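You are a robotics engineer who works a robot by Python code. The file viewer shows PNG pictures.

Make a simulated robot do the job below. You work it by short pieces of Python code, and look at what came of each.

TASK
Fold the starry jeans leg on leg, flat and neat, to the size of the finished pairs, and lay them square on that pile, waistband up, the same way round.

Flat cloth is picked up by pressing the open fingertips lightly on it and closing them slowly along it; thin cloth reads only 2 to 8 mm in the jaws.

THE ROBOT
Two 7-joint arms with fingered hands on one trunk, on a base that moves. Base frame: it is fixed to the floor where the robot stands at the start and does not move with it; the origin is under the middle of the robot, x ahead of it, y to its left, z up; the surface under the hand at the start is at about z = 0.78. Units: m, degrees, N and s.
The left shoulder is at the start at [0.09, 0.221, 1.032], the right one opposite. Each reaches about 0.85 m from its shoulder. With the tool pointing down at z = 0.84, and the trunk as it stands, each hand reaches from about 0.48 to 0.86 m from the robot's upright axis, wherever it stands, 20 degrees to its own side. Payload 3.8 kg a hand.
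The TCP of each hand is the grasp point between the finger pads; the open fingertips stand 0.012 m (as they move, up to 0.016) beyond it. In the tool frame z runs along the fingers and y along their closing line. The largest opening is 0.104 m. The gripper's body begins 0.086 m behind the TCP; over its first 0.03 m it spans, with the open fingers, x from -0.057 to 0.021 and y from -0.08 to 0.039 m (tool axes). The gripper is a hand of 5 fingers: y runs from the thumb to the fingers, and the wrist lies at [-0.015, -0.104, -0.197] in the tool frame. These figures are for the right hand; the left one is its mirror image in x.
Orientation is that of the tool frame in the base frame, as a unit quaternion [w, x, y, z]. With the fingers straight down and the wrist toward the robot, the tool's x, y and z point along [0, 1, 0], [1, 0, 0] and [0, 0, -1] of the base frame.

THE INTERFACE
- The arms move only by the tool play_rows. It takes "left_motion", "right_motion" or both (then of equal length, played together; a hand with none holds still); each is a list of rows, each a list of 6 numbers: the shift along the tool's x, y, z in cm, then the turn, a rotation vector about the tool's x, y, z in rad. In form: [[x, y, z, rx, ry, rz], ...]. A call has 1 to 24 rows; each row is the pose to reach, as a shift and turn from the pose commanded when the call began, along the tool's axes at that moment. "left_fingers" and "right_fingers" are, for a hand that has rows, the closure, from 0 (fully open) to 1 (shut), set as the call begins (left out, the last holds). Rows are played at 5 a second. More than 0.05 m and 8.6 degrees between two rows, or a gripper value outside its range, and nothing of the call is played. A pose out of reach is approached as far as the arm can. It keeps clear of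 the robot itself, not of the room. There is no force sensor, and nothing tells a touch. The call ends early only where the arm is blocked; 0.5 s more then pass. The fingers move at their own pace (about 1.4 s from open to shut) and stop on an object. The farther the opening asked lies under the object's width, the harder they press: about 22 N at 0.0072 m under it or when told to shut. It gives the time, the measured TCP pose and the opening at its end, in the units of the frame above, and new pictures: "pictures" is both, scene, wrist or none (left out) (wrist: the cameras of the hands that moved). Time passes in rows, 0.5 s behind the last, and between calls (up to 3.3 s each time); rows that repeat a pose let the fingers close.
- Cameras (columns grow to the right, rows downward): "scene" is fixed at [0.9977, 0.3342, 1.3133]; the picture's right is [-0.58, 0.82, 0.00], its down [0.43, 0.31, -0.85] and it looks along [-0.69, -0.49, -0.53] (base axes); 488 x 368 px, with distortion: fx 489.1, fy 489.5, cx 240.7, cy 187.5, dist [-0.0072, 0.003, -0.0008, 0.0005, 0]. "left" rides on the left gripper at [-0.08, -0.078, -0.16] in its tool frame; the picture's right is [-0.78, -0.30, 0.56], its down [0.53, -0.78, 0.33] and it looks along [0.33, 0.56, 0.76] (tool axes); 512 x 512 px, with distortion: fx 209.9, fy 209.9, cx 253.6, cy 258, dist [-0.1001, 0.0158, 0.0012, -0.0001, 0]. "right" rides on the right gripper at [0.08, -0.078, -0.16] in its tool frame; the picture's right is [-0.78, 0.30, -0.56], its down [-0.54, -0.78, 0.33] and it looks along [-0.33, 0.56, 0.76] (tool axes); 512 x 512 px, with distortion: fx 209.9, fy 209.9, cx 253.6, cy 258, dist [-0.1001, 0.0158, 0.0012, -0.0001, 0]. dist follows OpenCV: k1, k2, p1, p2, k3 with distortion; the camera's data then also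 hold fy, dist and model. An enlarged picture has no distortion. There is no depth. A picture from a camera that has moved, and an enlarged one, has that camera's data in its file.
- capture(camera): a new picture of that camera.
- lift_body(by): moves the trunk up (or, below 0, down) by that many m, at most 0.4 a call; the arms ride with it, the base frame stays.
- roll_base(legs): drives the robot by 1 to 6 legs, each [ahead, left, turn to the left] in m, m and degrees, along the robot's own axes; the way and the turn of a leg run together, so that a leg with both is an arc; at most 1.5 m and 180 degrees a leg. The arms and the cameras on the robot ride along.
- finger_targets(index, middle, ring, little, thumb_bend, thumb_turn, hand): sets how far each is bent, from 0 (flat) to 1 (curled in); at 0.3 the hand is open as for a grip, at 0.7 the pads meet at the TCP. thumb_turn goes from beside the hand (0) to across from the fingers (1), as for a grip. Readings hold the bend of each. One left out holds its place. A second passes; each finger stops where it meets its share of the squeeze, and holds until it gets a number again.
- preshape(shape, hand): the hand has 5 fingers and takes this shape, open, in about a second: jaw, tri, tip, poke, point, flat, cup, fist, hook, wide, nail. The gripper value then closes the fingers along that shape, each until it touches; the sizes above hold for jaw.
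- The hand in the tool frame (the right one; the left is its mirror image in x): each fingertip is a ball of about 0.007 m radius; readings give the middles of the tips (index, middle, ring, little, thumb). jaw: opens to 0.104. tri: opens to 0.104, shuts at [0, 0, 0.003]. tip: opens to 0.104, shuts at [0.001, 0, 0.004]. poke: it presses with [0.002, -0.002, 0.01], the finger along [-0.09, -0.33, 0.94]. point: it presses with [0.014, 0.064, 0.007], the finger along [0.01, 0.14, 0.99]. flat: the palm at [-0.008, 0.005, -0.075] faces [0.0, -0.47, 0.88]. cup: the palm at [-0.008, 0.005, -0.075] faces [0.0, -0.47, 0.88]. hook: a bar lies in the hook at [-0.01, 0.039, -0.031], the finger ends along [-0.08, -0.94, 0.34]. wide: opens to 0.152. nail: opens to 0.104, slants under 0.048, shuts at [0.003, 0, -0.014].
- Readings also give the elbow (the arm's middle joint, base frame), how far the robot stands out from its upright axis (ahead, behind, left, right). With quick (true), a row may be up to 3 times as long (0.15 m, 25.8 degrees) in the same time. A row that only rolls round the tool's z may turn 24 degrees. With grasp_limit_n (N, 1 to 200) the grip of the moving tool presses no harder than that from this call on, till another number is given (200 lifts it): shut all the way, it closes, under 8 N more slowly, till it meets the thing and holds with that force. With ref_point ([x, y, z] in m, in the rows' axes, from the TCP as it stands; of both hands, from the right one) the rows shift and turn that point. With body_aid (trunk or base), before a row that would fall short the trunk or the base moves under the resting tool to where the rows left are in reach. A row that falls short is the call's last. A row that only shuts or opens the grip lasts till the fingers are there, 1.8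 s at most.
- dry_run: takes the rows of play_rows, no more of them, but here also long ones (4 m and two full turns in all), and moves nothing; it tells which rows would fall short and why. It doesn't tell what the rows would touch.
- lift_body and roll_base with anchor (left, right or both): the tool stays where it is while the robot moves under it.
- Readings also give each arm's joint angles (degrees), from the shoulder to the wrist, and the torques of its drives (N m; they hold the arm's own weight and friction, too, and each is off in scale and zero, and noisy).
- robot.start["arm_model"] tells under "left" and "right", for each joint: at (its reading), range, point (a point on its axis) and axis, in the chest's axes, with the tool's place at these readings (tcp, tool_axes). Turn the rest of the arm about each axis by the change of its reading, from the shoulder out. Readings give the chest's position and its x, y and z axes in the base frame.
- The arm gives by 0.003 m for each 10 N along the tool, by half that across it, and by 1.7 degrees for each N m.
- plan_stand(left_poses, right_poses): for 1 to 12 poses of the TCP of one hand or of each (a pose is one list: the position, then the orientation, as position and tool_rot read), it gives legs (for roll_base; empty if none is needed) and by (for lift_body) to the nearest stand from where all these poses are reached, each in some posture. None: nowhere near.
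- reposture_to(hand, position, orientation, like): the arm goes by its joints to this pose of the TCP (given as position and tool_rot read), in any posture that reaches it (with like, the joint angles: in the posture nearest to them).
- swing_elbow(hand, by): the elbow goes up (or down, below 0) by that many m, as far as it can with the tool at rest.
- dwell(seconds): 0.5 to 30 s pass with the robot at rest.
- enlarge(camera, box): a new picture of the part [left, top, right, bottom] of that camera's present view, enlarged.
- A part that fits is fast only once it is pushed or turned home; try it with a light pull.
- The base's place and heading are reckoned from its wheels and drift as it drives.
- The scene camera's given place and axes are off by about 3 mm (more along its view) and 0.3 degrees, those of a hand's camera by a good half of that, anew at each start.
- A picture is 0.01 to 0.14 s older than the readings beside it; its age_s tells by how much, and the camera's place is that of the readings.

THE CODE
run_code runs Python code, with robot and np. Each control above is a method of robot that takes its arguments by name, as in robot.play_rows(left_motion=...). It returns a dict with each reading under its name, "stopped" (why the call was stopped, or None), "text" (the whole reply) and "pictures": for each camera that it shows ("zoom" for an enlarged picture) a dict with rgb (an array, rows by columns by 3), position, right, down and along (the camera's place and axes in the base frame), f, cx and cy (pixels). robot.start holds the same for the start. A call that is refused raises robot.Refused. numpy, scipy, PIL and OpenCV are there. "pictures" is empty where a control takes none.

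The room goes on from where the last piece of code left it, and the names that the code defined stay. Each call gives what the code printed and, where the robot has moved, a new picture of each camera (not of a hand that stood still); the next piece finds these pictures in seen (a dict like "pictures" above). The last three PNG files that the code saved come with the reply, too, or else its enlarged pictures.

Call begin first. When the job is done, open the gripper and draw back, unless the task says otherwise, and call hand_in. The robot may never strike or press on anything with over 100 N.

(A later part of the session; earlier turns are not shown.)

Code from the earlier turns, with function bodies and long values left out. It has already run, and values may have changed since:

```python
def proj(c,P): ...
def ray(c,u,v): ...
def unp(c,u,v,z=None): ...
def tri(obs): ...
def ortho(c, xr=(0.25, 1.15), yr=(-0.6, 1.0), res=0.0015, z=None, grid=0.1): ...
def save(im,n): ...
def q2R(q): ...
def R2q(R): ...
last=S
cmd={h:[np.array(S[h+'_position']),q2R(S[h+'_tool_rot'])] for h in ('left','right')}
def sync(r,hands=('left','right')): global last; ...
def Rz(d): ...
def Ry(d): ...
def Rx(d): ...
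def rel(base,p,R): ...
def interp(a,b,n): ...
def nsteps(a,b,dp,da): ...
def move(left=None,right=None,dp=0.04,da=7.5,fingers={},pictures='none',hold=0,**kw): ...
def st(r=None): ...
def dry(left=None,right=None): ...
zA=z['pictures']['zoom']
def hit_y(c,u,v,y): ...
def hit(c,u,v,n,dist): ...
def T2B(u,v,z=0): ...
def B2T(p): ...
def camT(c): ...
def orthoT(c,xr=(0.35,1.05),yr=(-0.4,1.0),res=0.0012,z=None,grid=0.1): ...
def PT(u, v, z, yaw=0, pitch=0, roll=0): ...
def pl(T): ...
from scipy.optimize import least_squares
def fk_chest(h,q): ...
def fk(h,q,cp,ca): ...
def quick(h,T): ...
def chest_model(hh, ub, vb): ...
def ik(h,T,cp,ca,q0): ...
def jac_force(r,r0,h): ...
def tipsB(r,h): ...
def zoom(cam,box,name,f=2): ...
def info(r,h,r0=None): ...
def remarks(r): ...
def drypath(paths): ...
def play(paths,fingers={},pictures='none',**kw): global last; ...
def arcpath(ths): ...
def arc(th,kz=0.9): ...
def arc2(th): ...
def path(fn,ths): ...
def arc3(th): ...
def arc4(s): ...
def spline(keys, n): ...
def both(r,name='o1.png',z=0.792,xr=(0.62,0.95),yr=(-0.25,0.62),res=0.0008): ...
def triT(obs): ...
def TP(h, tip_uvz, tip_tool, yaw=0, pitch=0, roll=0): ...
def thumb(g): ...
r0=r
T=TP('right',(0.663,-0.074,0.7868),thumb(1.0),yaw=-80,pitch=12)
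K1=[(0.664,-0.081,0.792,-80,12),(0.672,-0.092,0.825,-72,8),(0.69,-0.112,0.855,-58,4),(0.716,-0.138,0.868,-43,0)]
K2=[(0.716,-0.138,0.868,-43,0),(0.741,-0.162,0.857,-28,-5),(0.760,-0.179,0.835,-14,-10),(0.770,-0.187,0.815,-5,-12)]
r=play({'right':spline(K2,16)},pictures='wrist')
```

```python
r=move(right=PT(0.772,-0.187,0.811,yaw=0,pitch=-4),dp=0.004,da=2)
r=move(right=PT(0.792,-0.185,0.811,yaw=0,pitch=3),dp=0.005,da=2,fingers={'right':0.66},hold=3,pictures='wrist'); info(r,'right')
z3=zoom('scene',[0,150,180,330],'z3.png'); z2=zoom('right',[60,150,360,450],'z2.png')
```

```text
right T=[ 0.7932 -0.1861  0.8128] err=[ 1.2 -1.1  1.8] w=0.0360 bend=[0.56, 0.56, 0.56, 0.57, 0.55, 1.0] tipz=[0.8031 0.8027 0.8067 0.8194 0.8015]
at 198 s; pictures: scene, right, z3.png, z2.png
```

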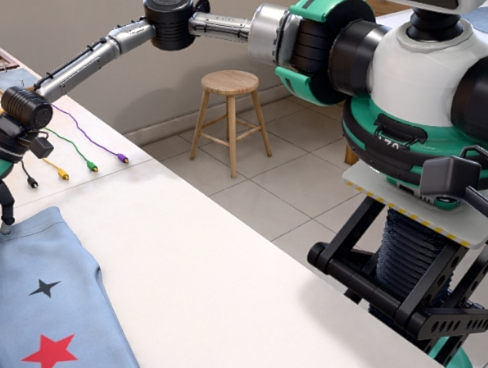

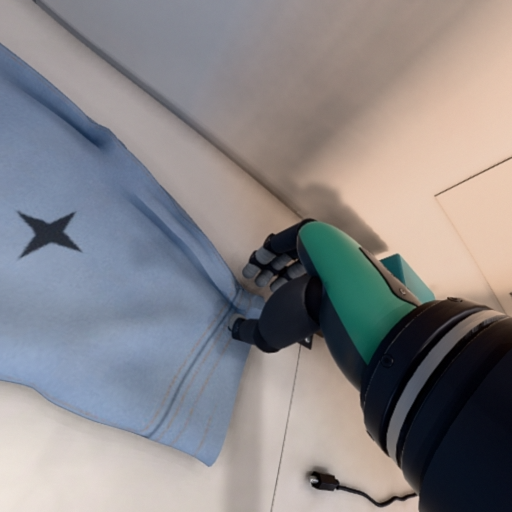

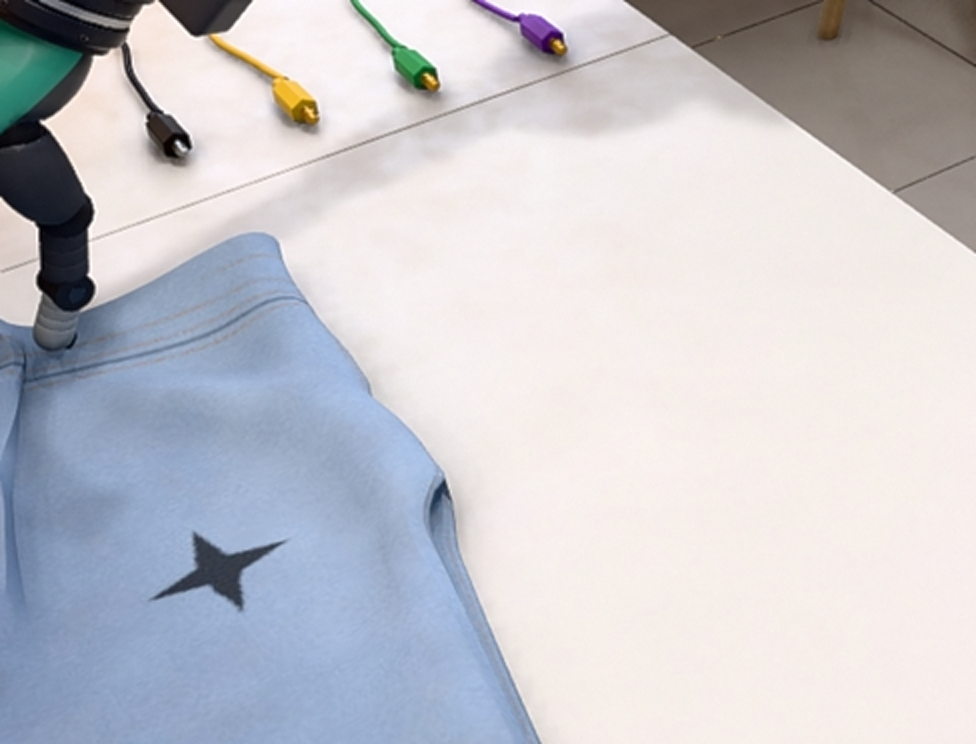

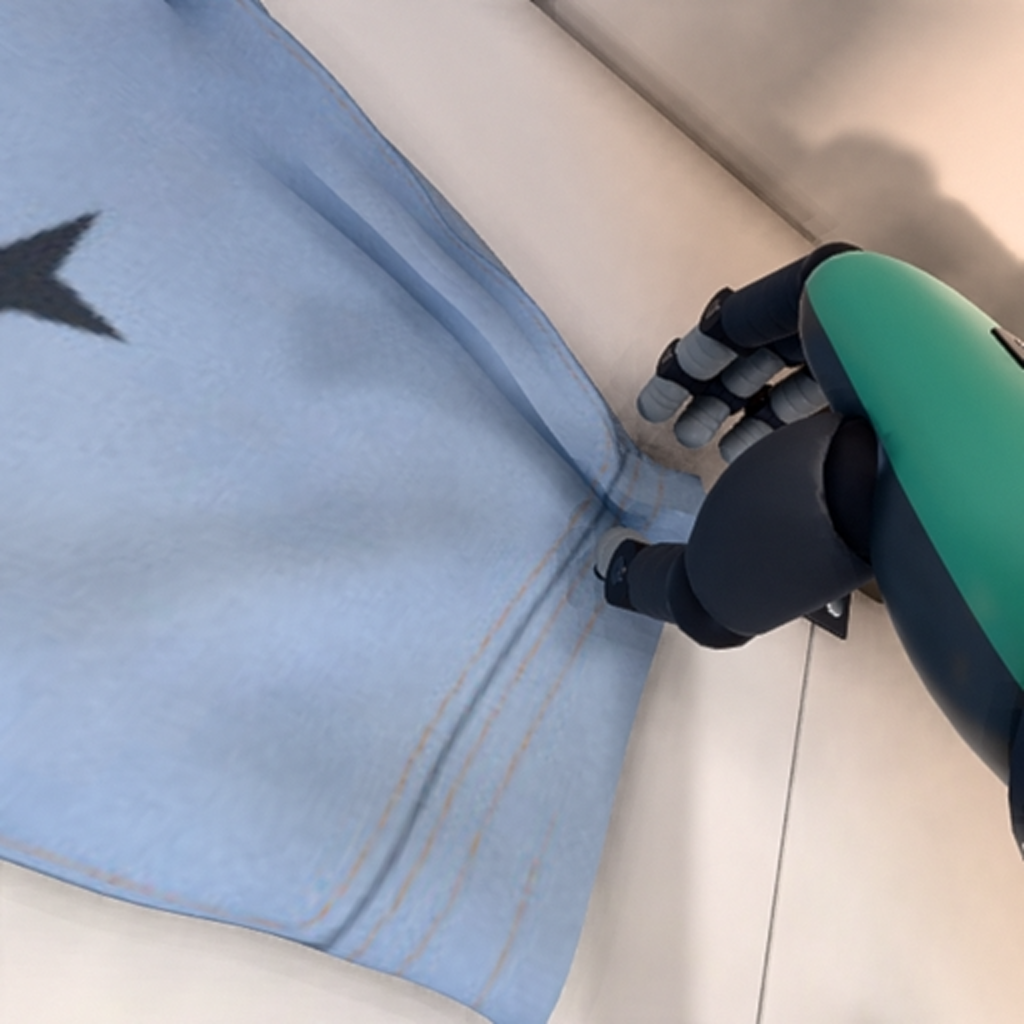

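```python
r=move(right=PT(0.79,-0.18,0.87,yaw=0,pitch=3),dp=0.012)
r=move(left=PT(0.76,0.56,1.0,pitch=0),right=PT(0.77,-0.17,1.0,pitch=0),dp=0.035,hold=2,pictures='wrist'); st()
both(r,xr=(0.6,0.95),yr=(-0.28,0.62))
z3=zoom('scene',[0,190,180,368],'z3.png'); z2=zoom('right',[0,130,300,430],'z2.png')
```

```text
left [0.8807 0.3411 0.9992] err mm [ 0.2  0.7 -0.8] deg [0.  0.  0.3] w 0.0372 q [89.2, 56.7, -45.9, 87.4, 64.0, -86.5, 21.3] elb [0.5463, 0.5408, 1.0339]
right [ 0.6968 -0.3691  1.0012] err mm [-1.4 -2.6  1.2] deg [-0.3 -0.2 -0.1] w 0.036 q [136.0, 62.1, -111.0, 80.8, 91.5, -64.1, 18.8] elb [0.2666, -0.3346, 1.1373]
base [0.1781, 0.1741, -15.1] chest [0.218, 0.1617, 1.0705] [-0.147, 0.309] t 201.0
at 201 s; pictures: scene, right, left, o1.png, z3.png, z2.png
```

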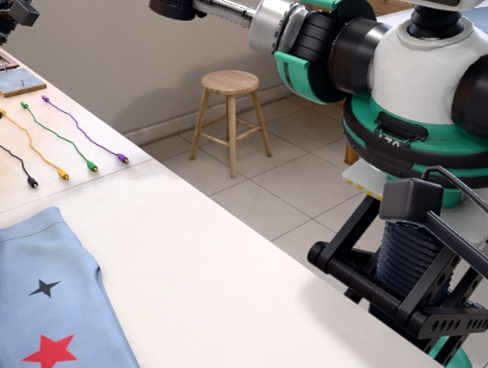

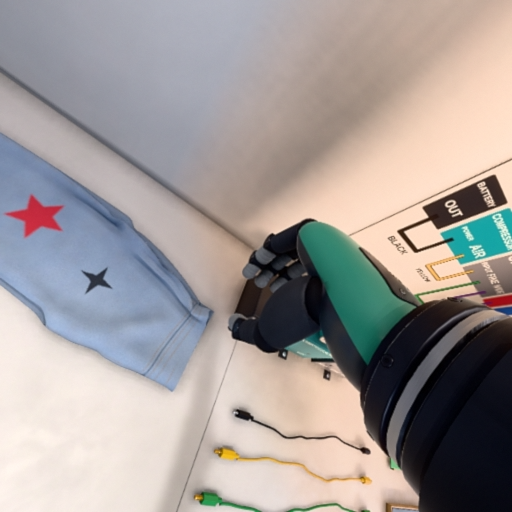

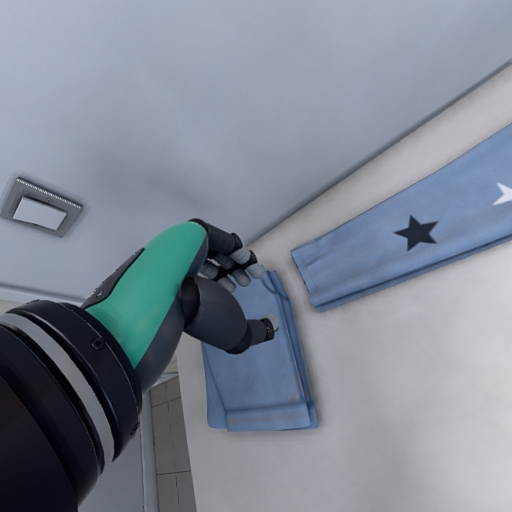

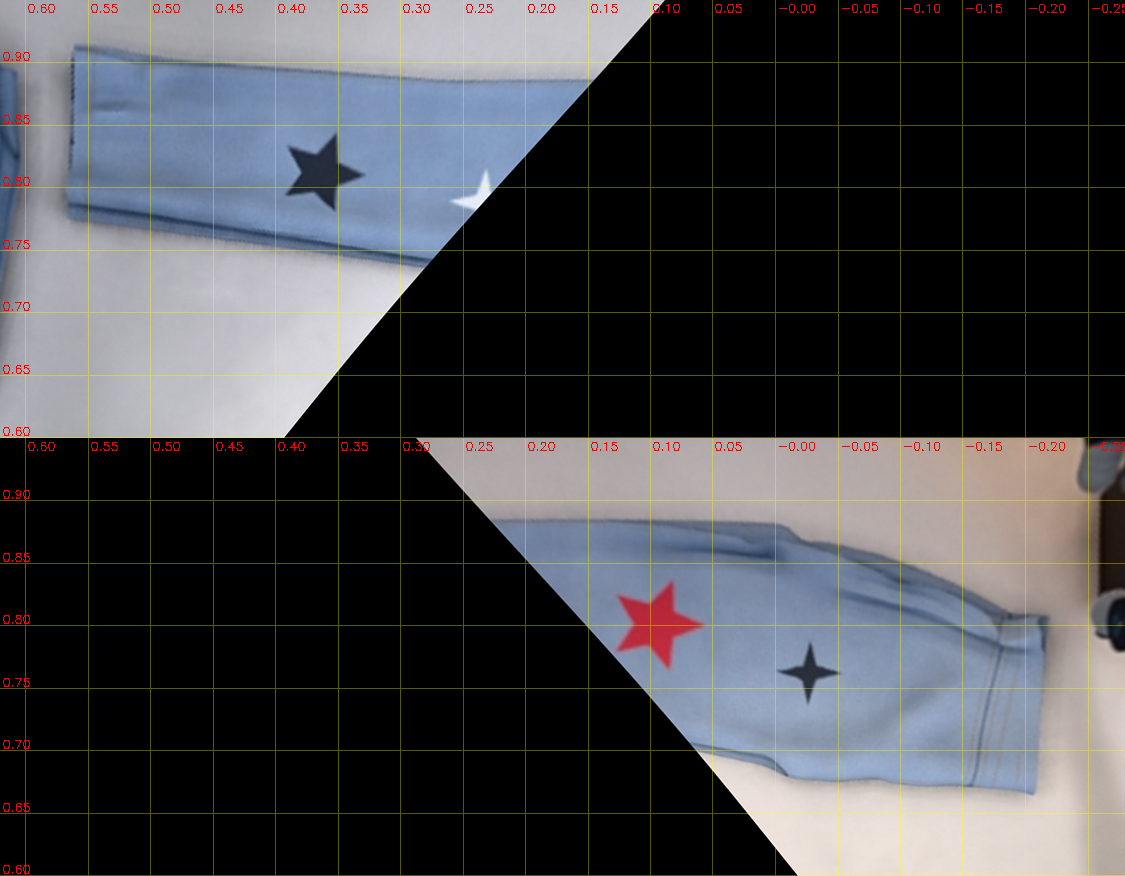

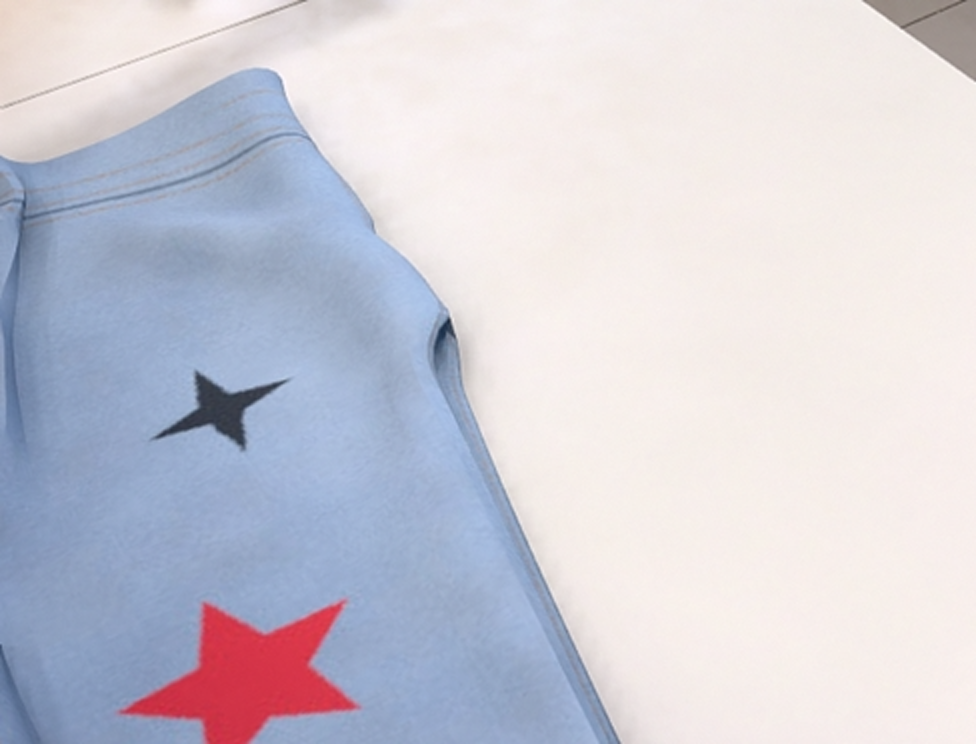

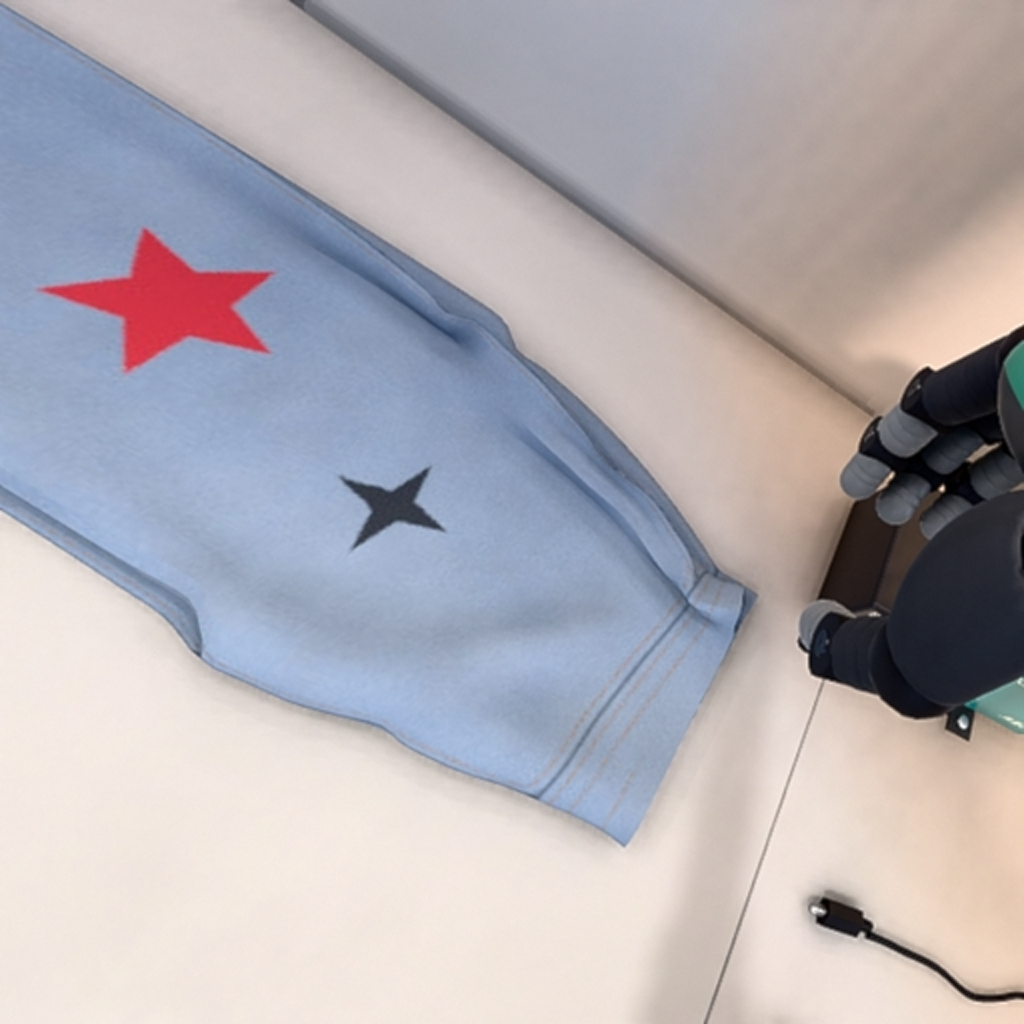

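```python
Ta=PT(0.70,0.84,1.05,yaw=20); Tb=PT(0.60,0.72,0.95,yaw=50,pitch=10)
drypath({'left':interp(cmd['left'],Ta,6)+interp(list(Ta),Tb,6)})
r=move(left=Ta,right=PT(0.66,-0.1,1.0),hold=2,pictures='wrist'); pa=r['pictures']['left']
save(orthoT(pa,xr=(0.55,1.0),yr=(0.52,0.97),res=0.0005,z=0.83,grid=0.05),'o1.png')
uv=proj(pa,T2B(0.77,0.73,0.82)); print(uv)
za=zoom('left',[uv[0]-95,uv[1]-95,uv[0]+95,uv[1]+95],'z1.png')
```

```text
['every row is in reach']
[384.45015092 270.39469059]
at 203 s; pictures: scene, right, left, o1.png, z1.png
```

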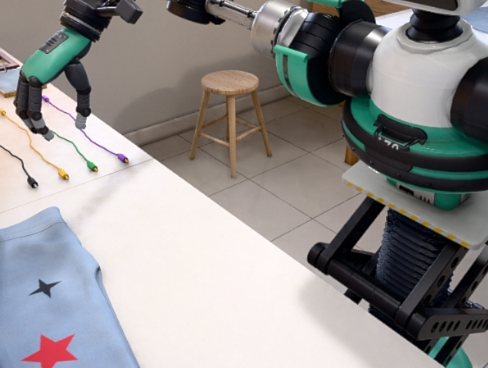

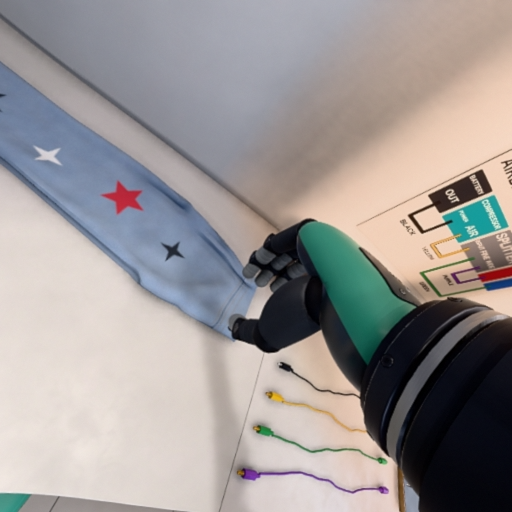

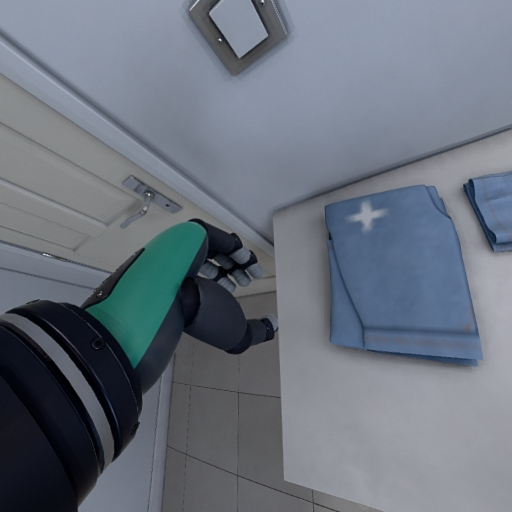

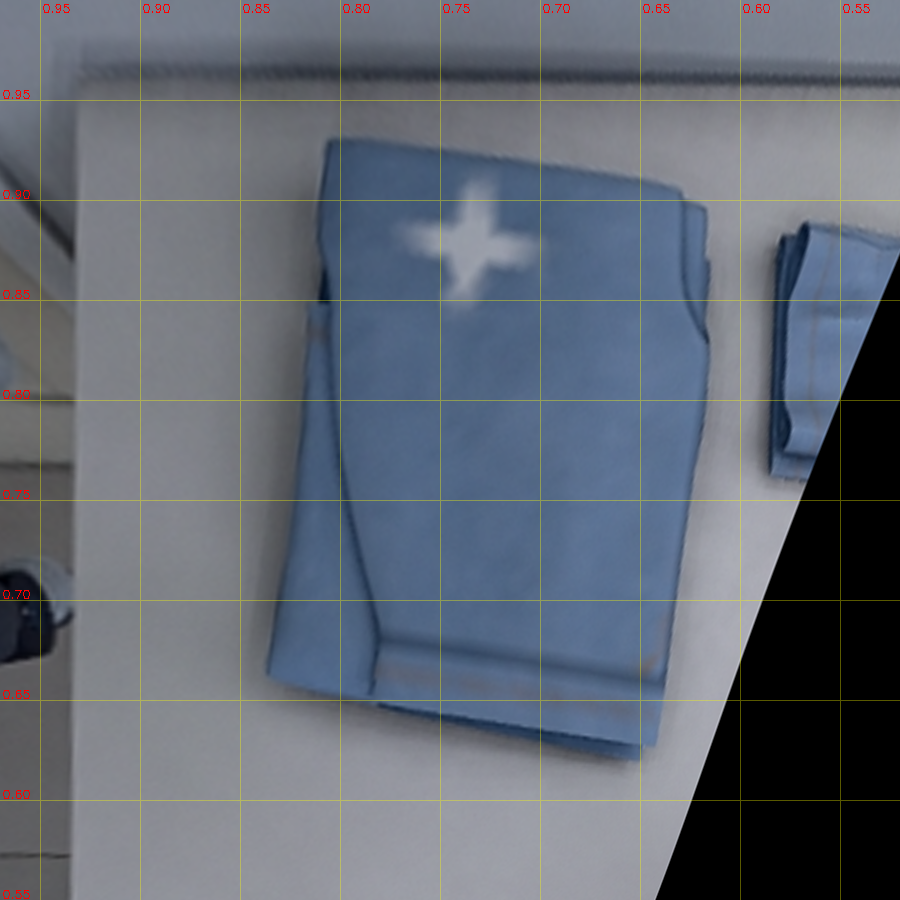

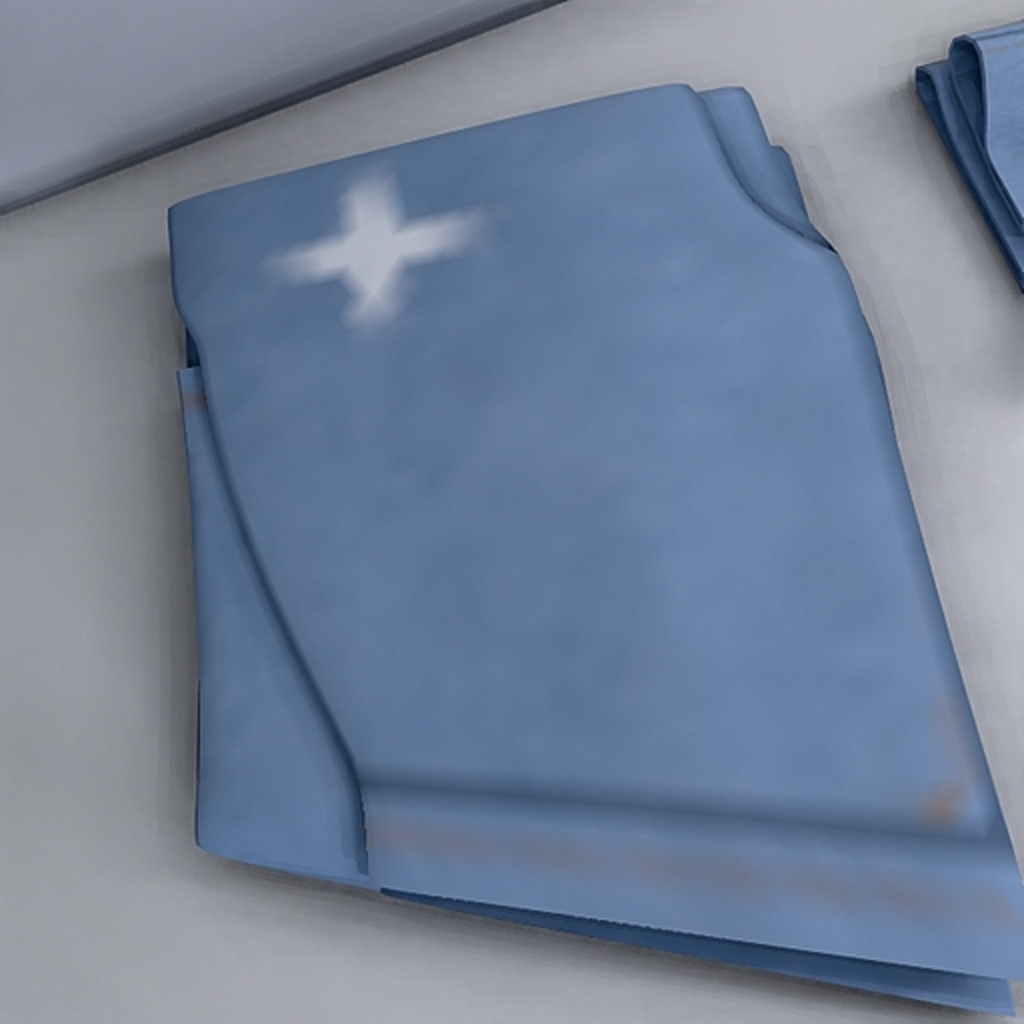

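```python
zh=zoom('left',[450,160,512,260],'z3.png')
r=move(left=Tb,hold=2,pictures='wrist'); pb=r['pictures']['left']
uv=proj(pb,T2B(0.75,0.73,0.82)); print(uv)
zb=zoom('left',[uv[0]-110,uv[1]-110,min(512,uv[0]+110),uv[1]+110],'z1.png')
```

```text
[350.6597281  235.00262278]
at 205 s; pictures: scene, left, z3.png, z1.png
```

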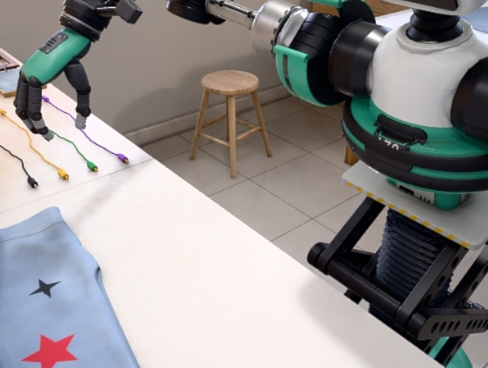

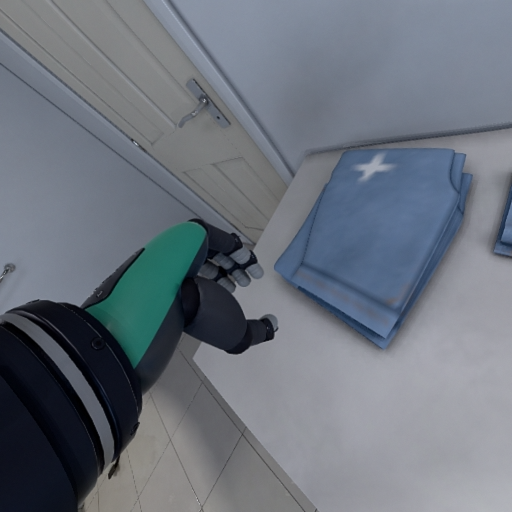

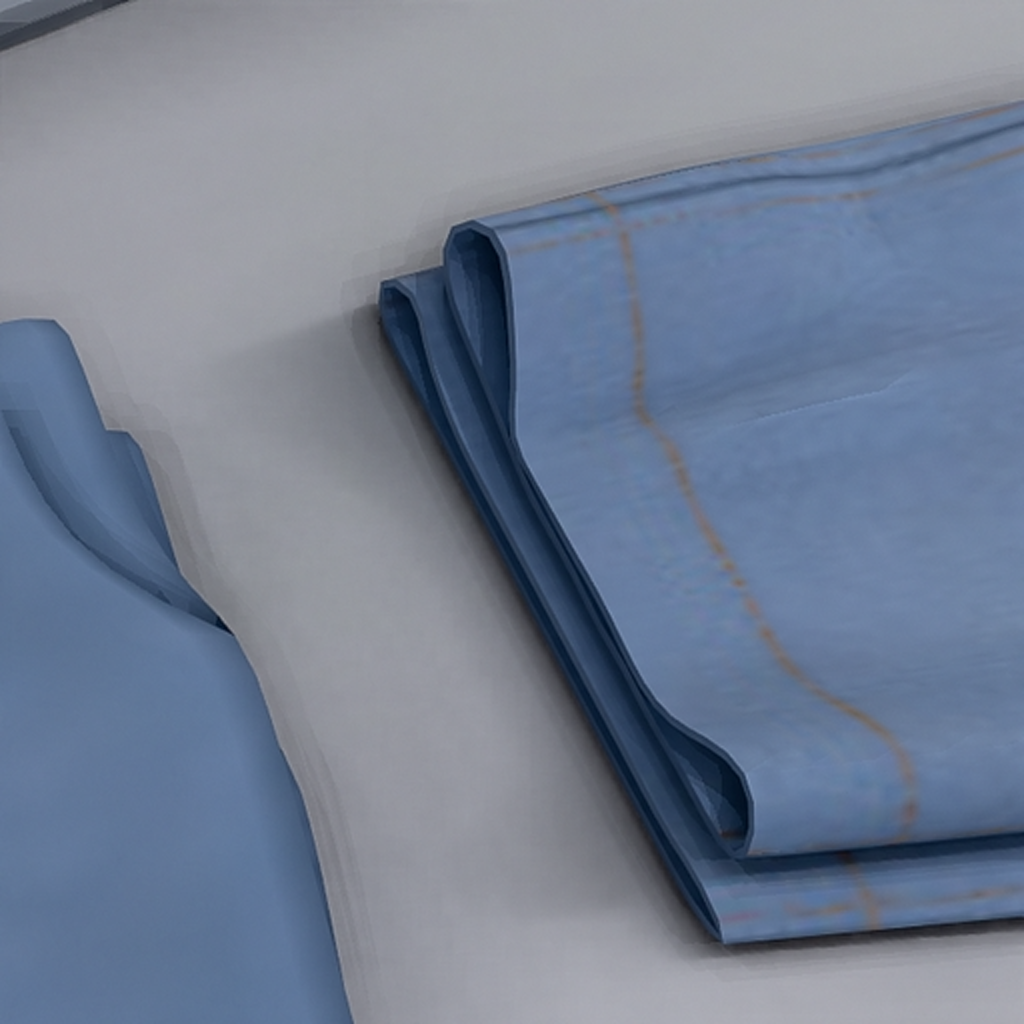

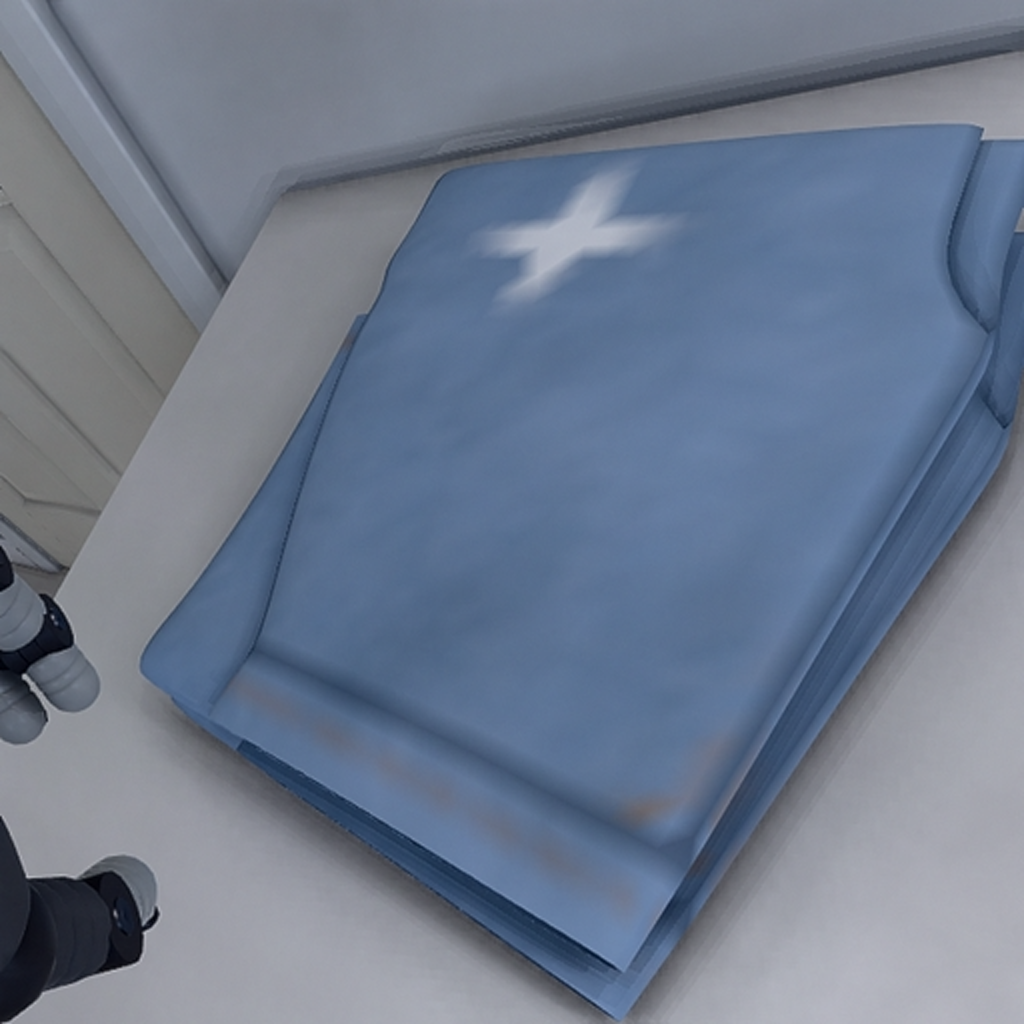

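```python
pts={'star':((372,252),(577,235),(465,243)),'far right':((690,86),(981,127),(830,119)),'far left':((170,210),(441,177),(312,199)),
 'near left':((198,848),(143,668),(55,715)),'wb left':((367,873),(211,711),(160,727)),'hem':((178,370),(359,315),(240,343)),'crotch':((835,252),(990,332),(853,285)),
 'orange':((942,805),(648,806),(610,710))}
for k,(a,b,c) in pts.items():
    print(k,triT([(za,a[0]/2,a[1]/2),(zb,b[0]/2,b[1]/2)]),triT([(za,a[0]/2,a[1]/2),(zb,b[0]/2,b[1]/2),(zA,c[0]/2,c[1]/2)]))
print('wb right top',triT([(pa,482,358),(zb,624/2,972/2),(zA,610/2,845/2)]))
print('wb right low',triT([(za,1014/2,1015/2),(zb,620/2,1021/2),(zA,610/2,913/2)]))
```

```text
star (array([0.8772, 0.7336, 0.8297]), array([0.0017, 0.0017])) (array([0.8768, 0.7346, 0.829 ]), array([0.0006, 0.0029, 0.0025]))
far right (array([0.9017, 0.6291, 0.8308]), array([0.0001, 0.0001])) (array([0.901 , 0.6301, 0.8299]), array([0.0016, 0.0014, 0.003 ]))
far left (array([0.9274, 0.8061, 0.8289]), array([0.0006, 0.0006])) (array([0.9278, 0.8077, 0.827 ]), array([0.0021, 0.0009, 0.0029]))
near left (array([0.6628, 0.8391, 0.8172]), array([0.0013, 0.0013])) (array([0.6624, 0.8417, 0.8131]), array([0.0013, 0.0026, 0.0021]))
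wb left (array([0.6525, 0.7836, 0.833 ]), array([0.0001, 0.0001])) (array([0.6518, 0.7863, 0.8271]), array([0.0021, 0.0022, 0.0028]))
hem (array([0.8506, 0.8152, 0.8251]), array([0.0004, 0.0004])) (array([0.851 , 0.8173, 0.8227]), array([0.0015, 0.0019, 0.0031]))
crotch (array([0.8305, 0.6131, 0.8225]), array([0.0001, 0.0001])) (array([0.8295, 0.6142, 0.8226]), array([0.0012, 0.0015, 0.0027]))
orange (array([0.6678, 0.6457, 0.8293]), array([0.001, 0.001])) (array([0.6673, 0.6467, 0.8244]), array([0.0016, 0.0027, 0.0033]))
wb right top (array([0.6265, 0.6403, 0.8126]), array([0.0021, 0.001 , 0.0026]))
wb right low (array([0.6156, 0.6416, 0.7868]), array([0.0014, 0.0016, 0.0019]))
at 205 s; pictures: none, as the robot has not moved
```

```python
zs=zoom('scene',[290,130,488,330],'z1.png')
cs=camT(seen['scene']); vb=B2T([*last['robot x, y, heading'][:2],0])[1]
def sym(pr,pl_,vb):
    def f(w):
        a=hit_y(cs,*pr,vb-w[0]); b=hit_y(cs,*pl_,vb+w[0]); return [a[0]-b[0],a[2]-b[2]]
    s=least_squares(f,[0.1]); w=s.x[0]; return w,hit_y(cs,*pr,vb-w).round(3),hit_y(cs,*pl_,vb+w).round(3)
print('plate',sym((343,176),(470,248),vb)); print('knee',sym((313,252),(412,316),vb))
```

```text
plate (np.float64(0.13373708553445385), array([0.203, 0.081, 0.827]), array([0.208, 0.349, 0.819]))
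knee (np.float64(0.10993354658596907), array([0.298, 0.105, 0.702]), array([0.295, 0.325, 0.705]))
at 205 s; pictures: z1.png
```

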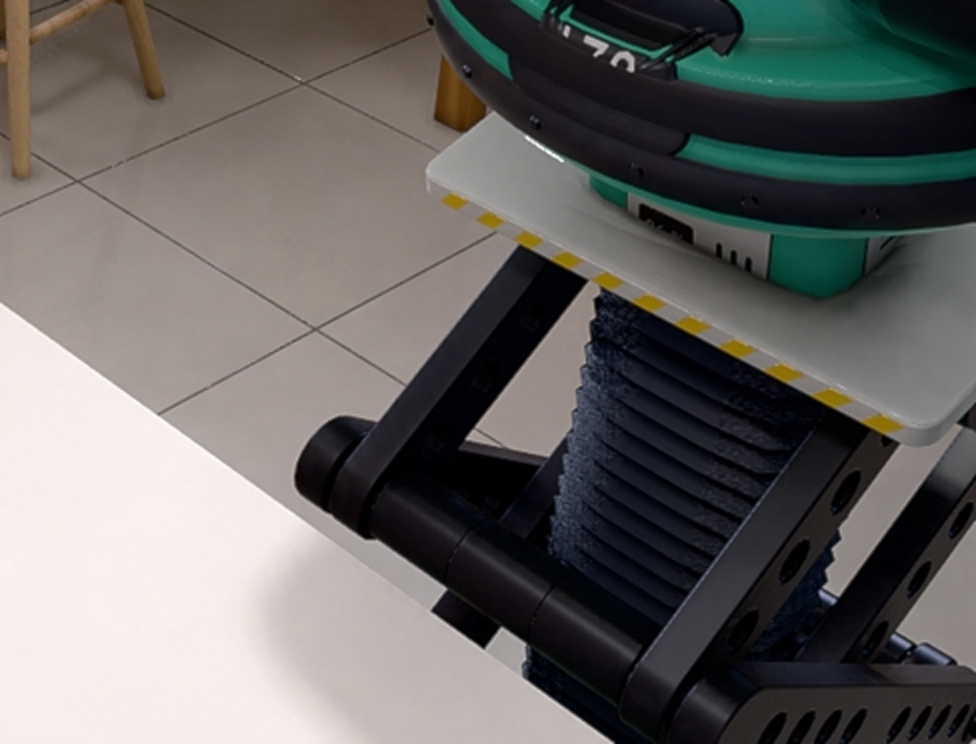

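```python
r=move(left=PT(0.66,0.55,1.0,yaw=0))
r=robot.roll_base(legs=[[0.055,0.05,0]]); print(remarks(r)); sync(r); st(); print(B2T([*r['robot x, y, heading'][:2],0]))
drypath({'left':interp(cmd['left'],PT(0.835,0.54,0.90,yaw=-90,pitch=3),8)+[PT(0.835,0.54,0.79,yaw=-90,pitch=3),PT(0.83,0.44,0.90,yaw=-90),PT(0.83,0.35,0.97,yaw=-90),PT(0.82,0.25,0.90,yaw=-90),PT(0.82,0.17,0.82,yaw=-90,pitch=-10)]})
```

```text
[]
left [0.8482 0.3893 0.9991] err mm [0. 0. 0.] deg [0. 0. 0.] w 0.0372 q [81.9, 74.8, -41.2, 112.1, 74.0, -86.6, 32.2] elb [0.5499, 0.6407, 1.0434]
right [ 0.6785 -0.2394  1.0007] err mm [0. 0. 0.] deg [0. 0. 0.] w 0.036 q [145.8, 76.1, -112.2, 113.6, 83.4, -73.2, 38.2] elb [0.2683, -0.317, 1.1176]
base [0.2476, 0.2043, -15.2] chest [0.2856, 0.1955, 1.0697] [-0.148, 0.308] t 208.4
[0.18514406 0.26223258 0.        ]
['every row is in reach']
at 208 s; pictures: scene, right, left
```

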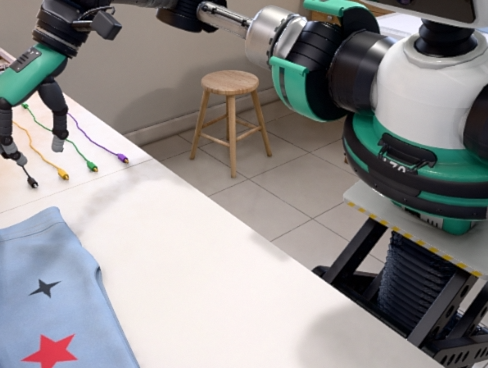

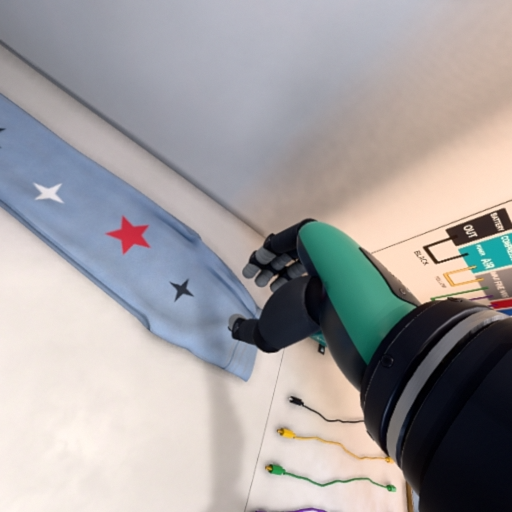

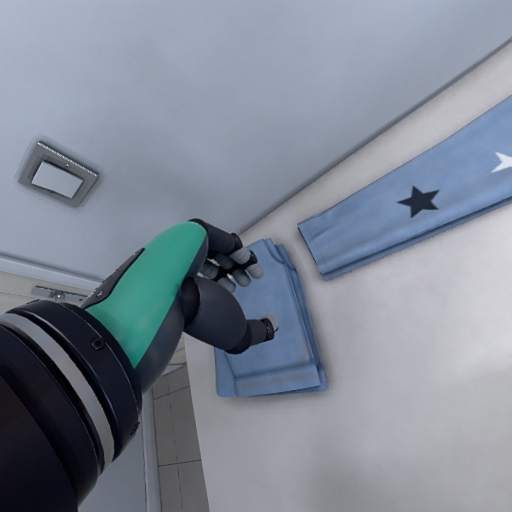

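```python
r=move(left=PT(0.82,0.54,0.92,yaw=-90,pitch=3),fingers={'left':0.45})
r=move(left=PT(0.838,0.54,0.84,yaw=-90,pitch=3),dp=0.02,hold=2,pictures='wrist'); st(); sync(r,['left'])
save(orthoT(r['pictures']['left'],xr=(0.72,0.96),yr=(0.38,0.66),res=0.0003,z=0.788,grid=0.02),'o1.png')
z1=zoom('left',[200,200,400,400],'z1.png')
```

```text
left [0.951  0.3015 0.8405] err mm [0.5 0.9 0.5] deg [ 0.1 -0.1  0.1] w 0.0557 q [90.7, 27.7, -46.5, 28.8, 91.8, -98.1, -90.4] elb [0.6687, 0.4408, 1.0155]
right [ 0.6789 -0.2391  1.0007] err mm [0.4 0.3 0. ] deg [0. 0. 0.] w 0.036 q [145.8, 76.1, -112.2, 113.6, 83.4, -73.2, 38.2] elb [0.2667, -0.3177, 1.1182]
base [0.2475, 0.2043, -15.2] chest [0.286, 0.1958, 1.0697] [-0.148, 0.308] t 213.1
at 213 s; pictures: scene, left, o1.png, z1.png
```

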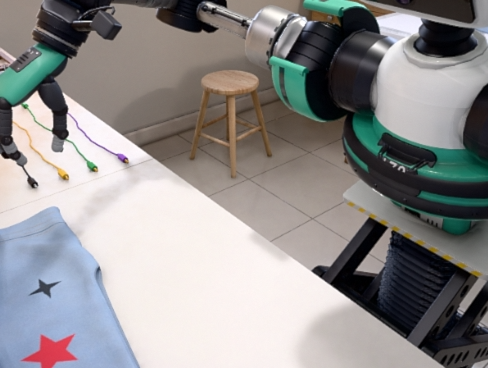

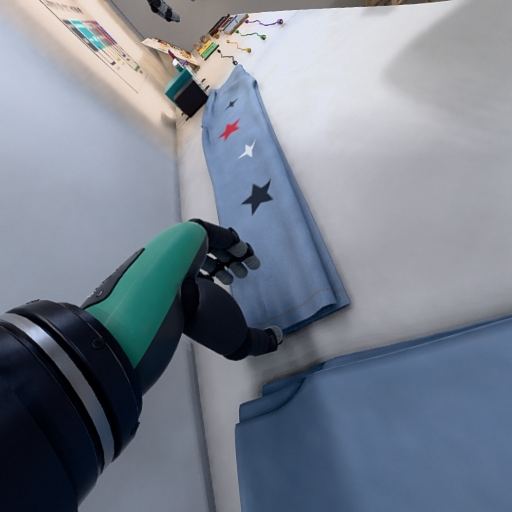

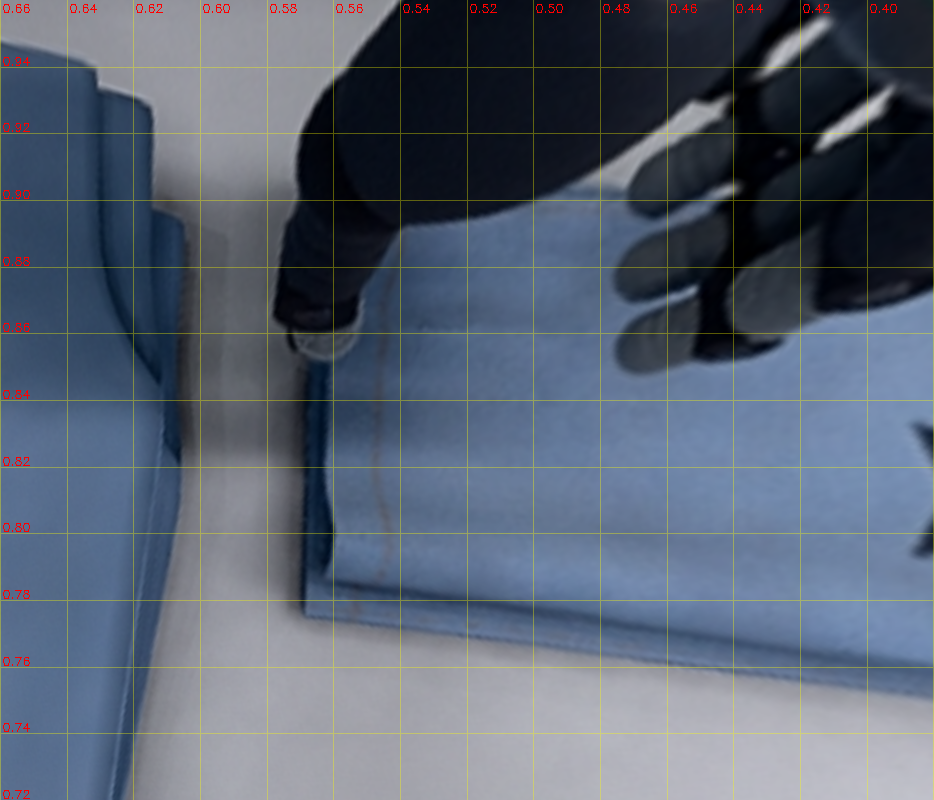

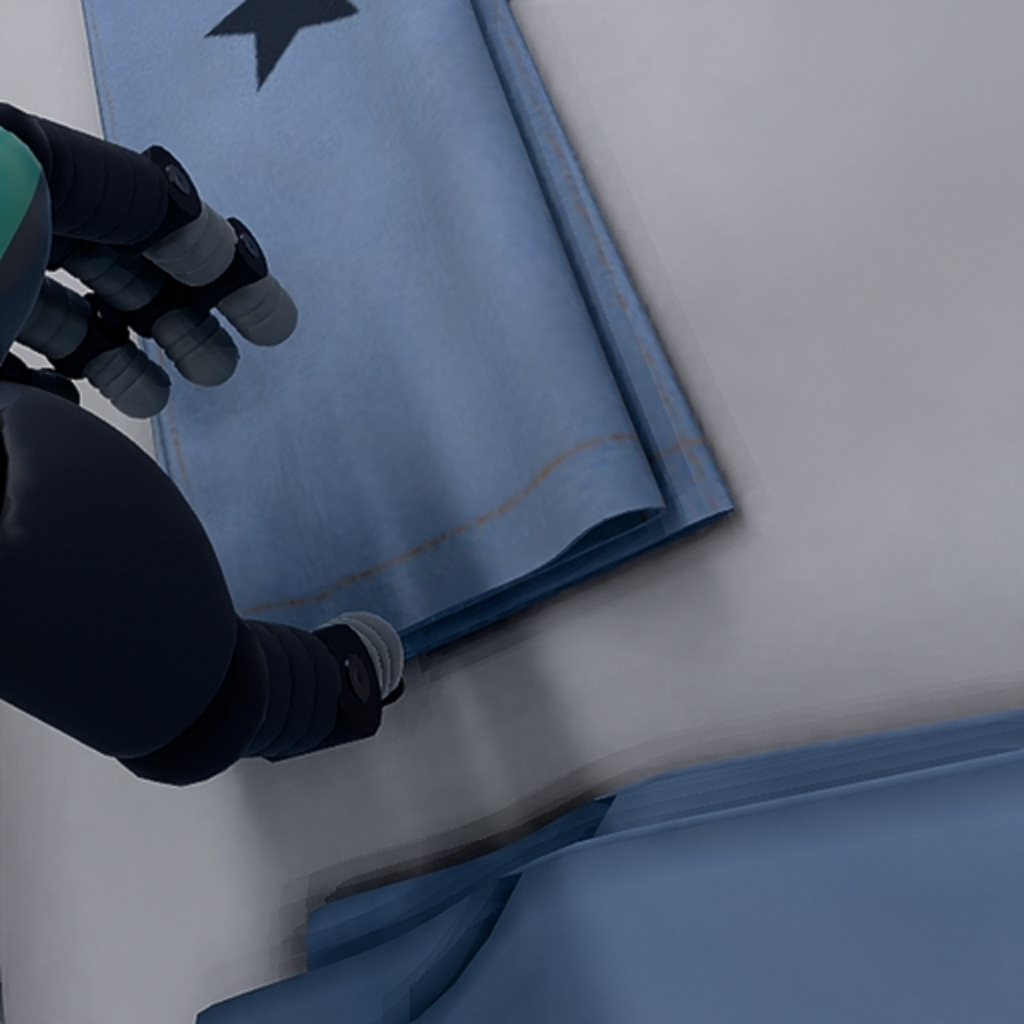

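```python
G=(0.838,0.540)
r=move(left=PT(*G,0.808,yaw=-90,pitch=4),dp=0.01,hold=1); info(r,'left'); r0=r
r=move(left=PT(*G,0.796,yaw=-90,pitch=4),dp=0.004,hold=1); info(r,'left',r0)
r=move(left=PT(*G,0.7915,yaw=-90,pitch=4),dp=0.003,hold=1); info(r,'left',r0)
z1=zoom('left',[200,200,400,400],'z1.png')
```

```text
left T=[0.8381 0.5389 0.8077] err=[ 0.1 -1.1 -0.3] w=0.0557 bend=[0.48, 0.48, 0.49, 0.48, 0.5, 1.0] tipz=[0.7999 0.8002 0.8029 0.8153 0.7957]
left T=[0.8386 0.5397 0.7957] err=[ 0.6 -0.3 -0.3] w=0.0557 bend=[0.48, 0.48, 0.49, 0.48, 0.5, 1.0] tipz=[0.7878 0.7886 0.7908 0.8031 0.7837] F=[-0.1  0.7 -0.4]
left T=[0.8384 0.5398 0.794 ] err=[ 0.4 -0.2  2.5] w=0.0566 bend=[0.48, 0.48, 0.49, 0.48, 0.49, 1.0] tipz=[0.7861 0.7854 0.7891 0.8015 0.782 ] F=[-0.   1.1  3.6]
at 216 s; pictures: scene, left, z1.png
```

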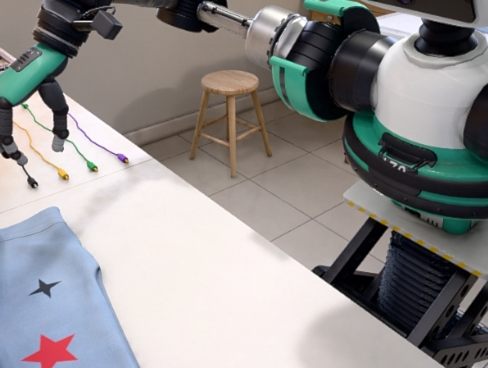

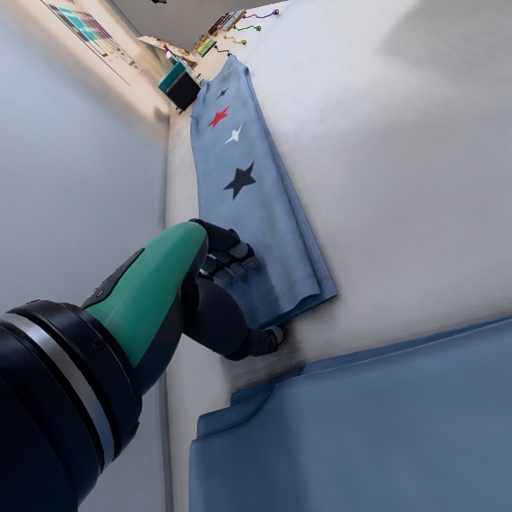

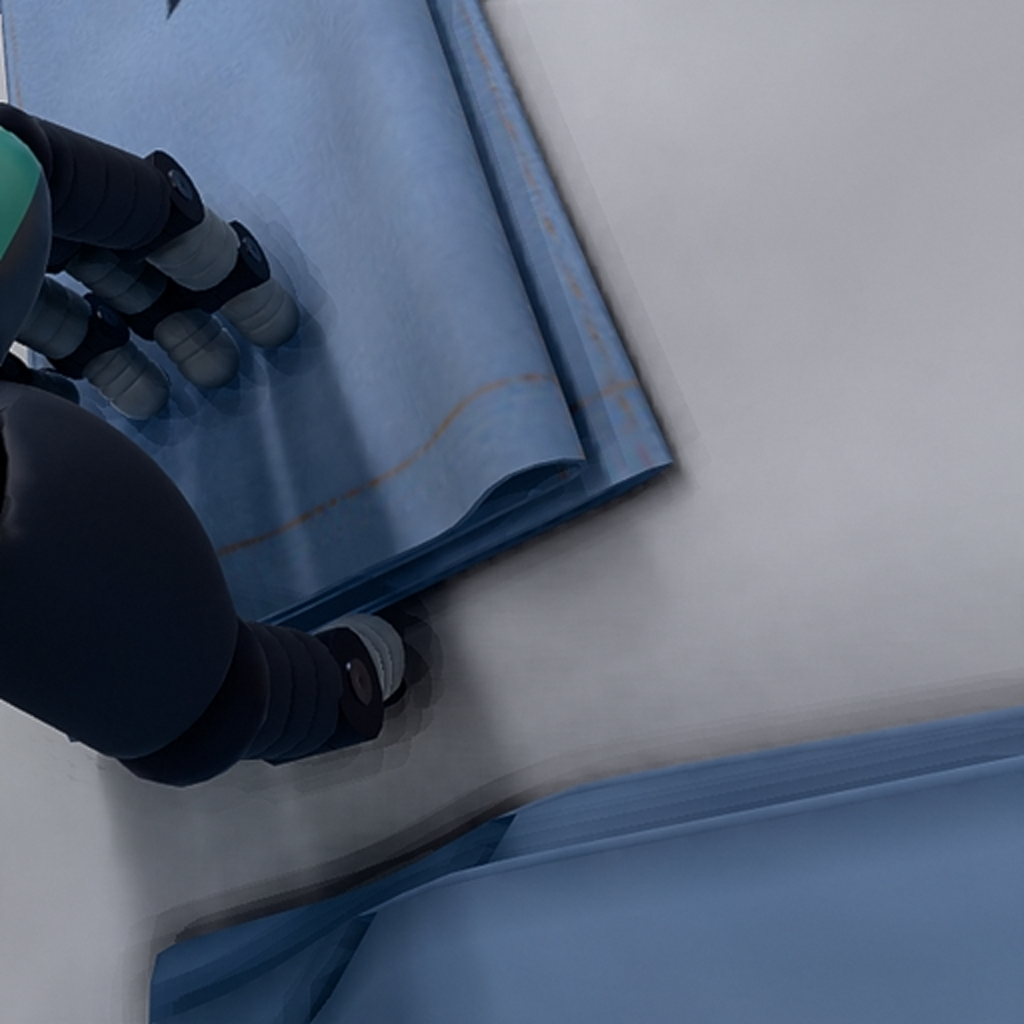

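```python
r=move(left=PT(*G,0.7905,yaw=-90,pitch=3.3),dp=0.003,hold=1); info(r,'left',r0)
r=move(left=PT(G[0],G[1]-0.024,0.7905,yaw=-90,pitch=3.3),dp=0.003,fingers={'left':1.0},grasp_limit_n=6,hold=6); info(r,'left',r0)
z1=zoom('left',[200,200,400,400],'z1.png')
r=move(left=cmd['left'],fingers={'left':1.0},grasp_limit_n=20,hold=2); info(r,'left',r0)
r=move(left=PT(G[0],G[1]-0.032,0.83,yaw=-90,pitch=3.3),dp=0.006,hold=2); info(r,'left',r0)
z2=zoom('left',[200,200,400,400],'z2.png')
```

```text
left T=[0.8383 0.5398 0.7943] err=[ 0.3 -0.2  3.8] w=0.0577 bend=[0.48, 0.48, 0.49, 0.48, 0.46, 1.0] tipz=[0.7861 0.7856 0.7894 0.8019 0.7826] F=[-0.1  0.7  6.4]
left T=[0.8379 0.5129 0.7957] err=[-0.1 -3.1  5.2] w=0.0003 bend=[0.66, 0.69, 0.71, 0.72, 0.68, 1.0] tipz=[0.7848 0.7859 0.7883 0.8012 0.7841] F=[-0.4 -3.9  8.8]
left T=[0.8384 0.5149 0.7953] err=[ 0.4 -1.1  4.8] w=0.0001 bend=[0.66, 0.7, 0.71, 0.72, 0.68, 1.0] tipz=[0.7837 0.786  0.7879 0.8009 0.7842] F=[ 0.5 -2.3  8.9]
left T=[0.8388 0.5068 0.8301] err=[ 0.8 -1.2  0.1] w=0.0001 bend=[0.66, 0.7, 0.71, 0.72, 0.7, 1.0] tipz=[0.8183 0.8193 0.8213 0.8355 0.8191] F=[-1.4  0.3 -0.5]
at 223 s; pictures: scene, left, z1.png, z2.png
```

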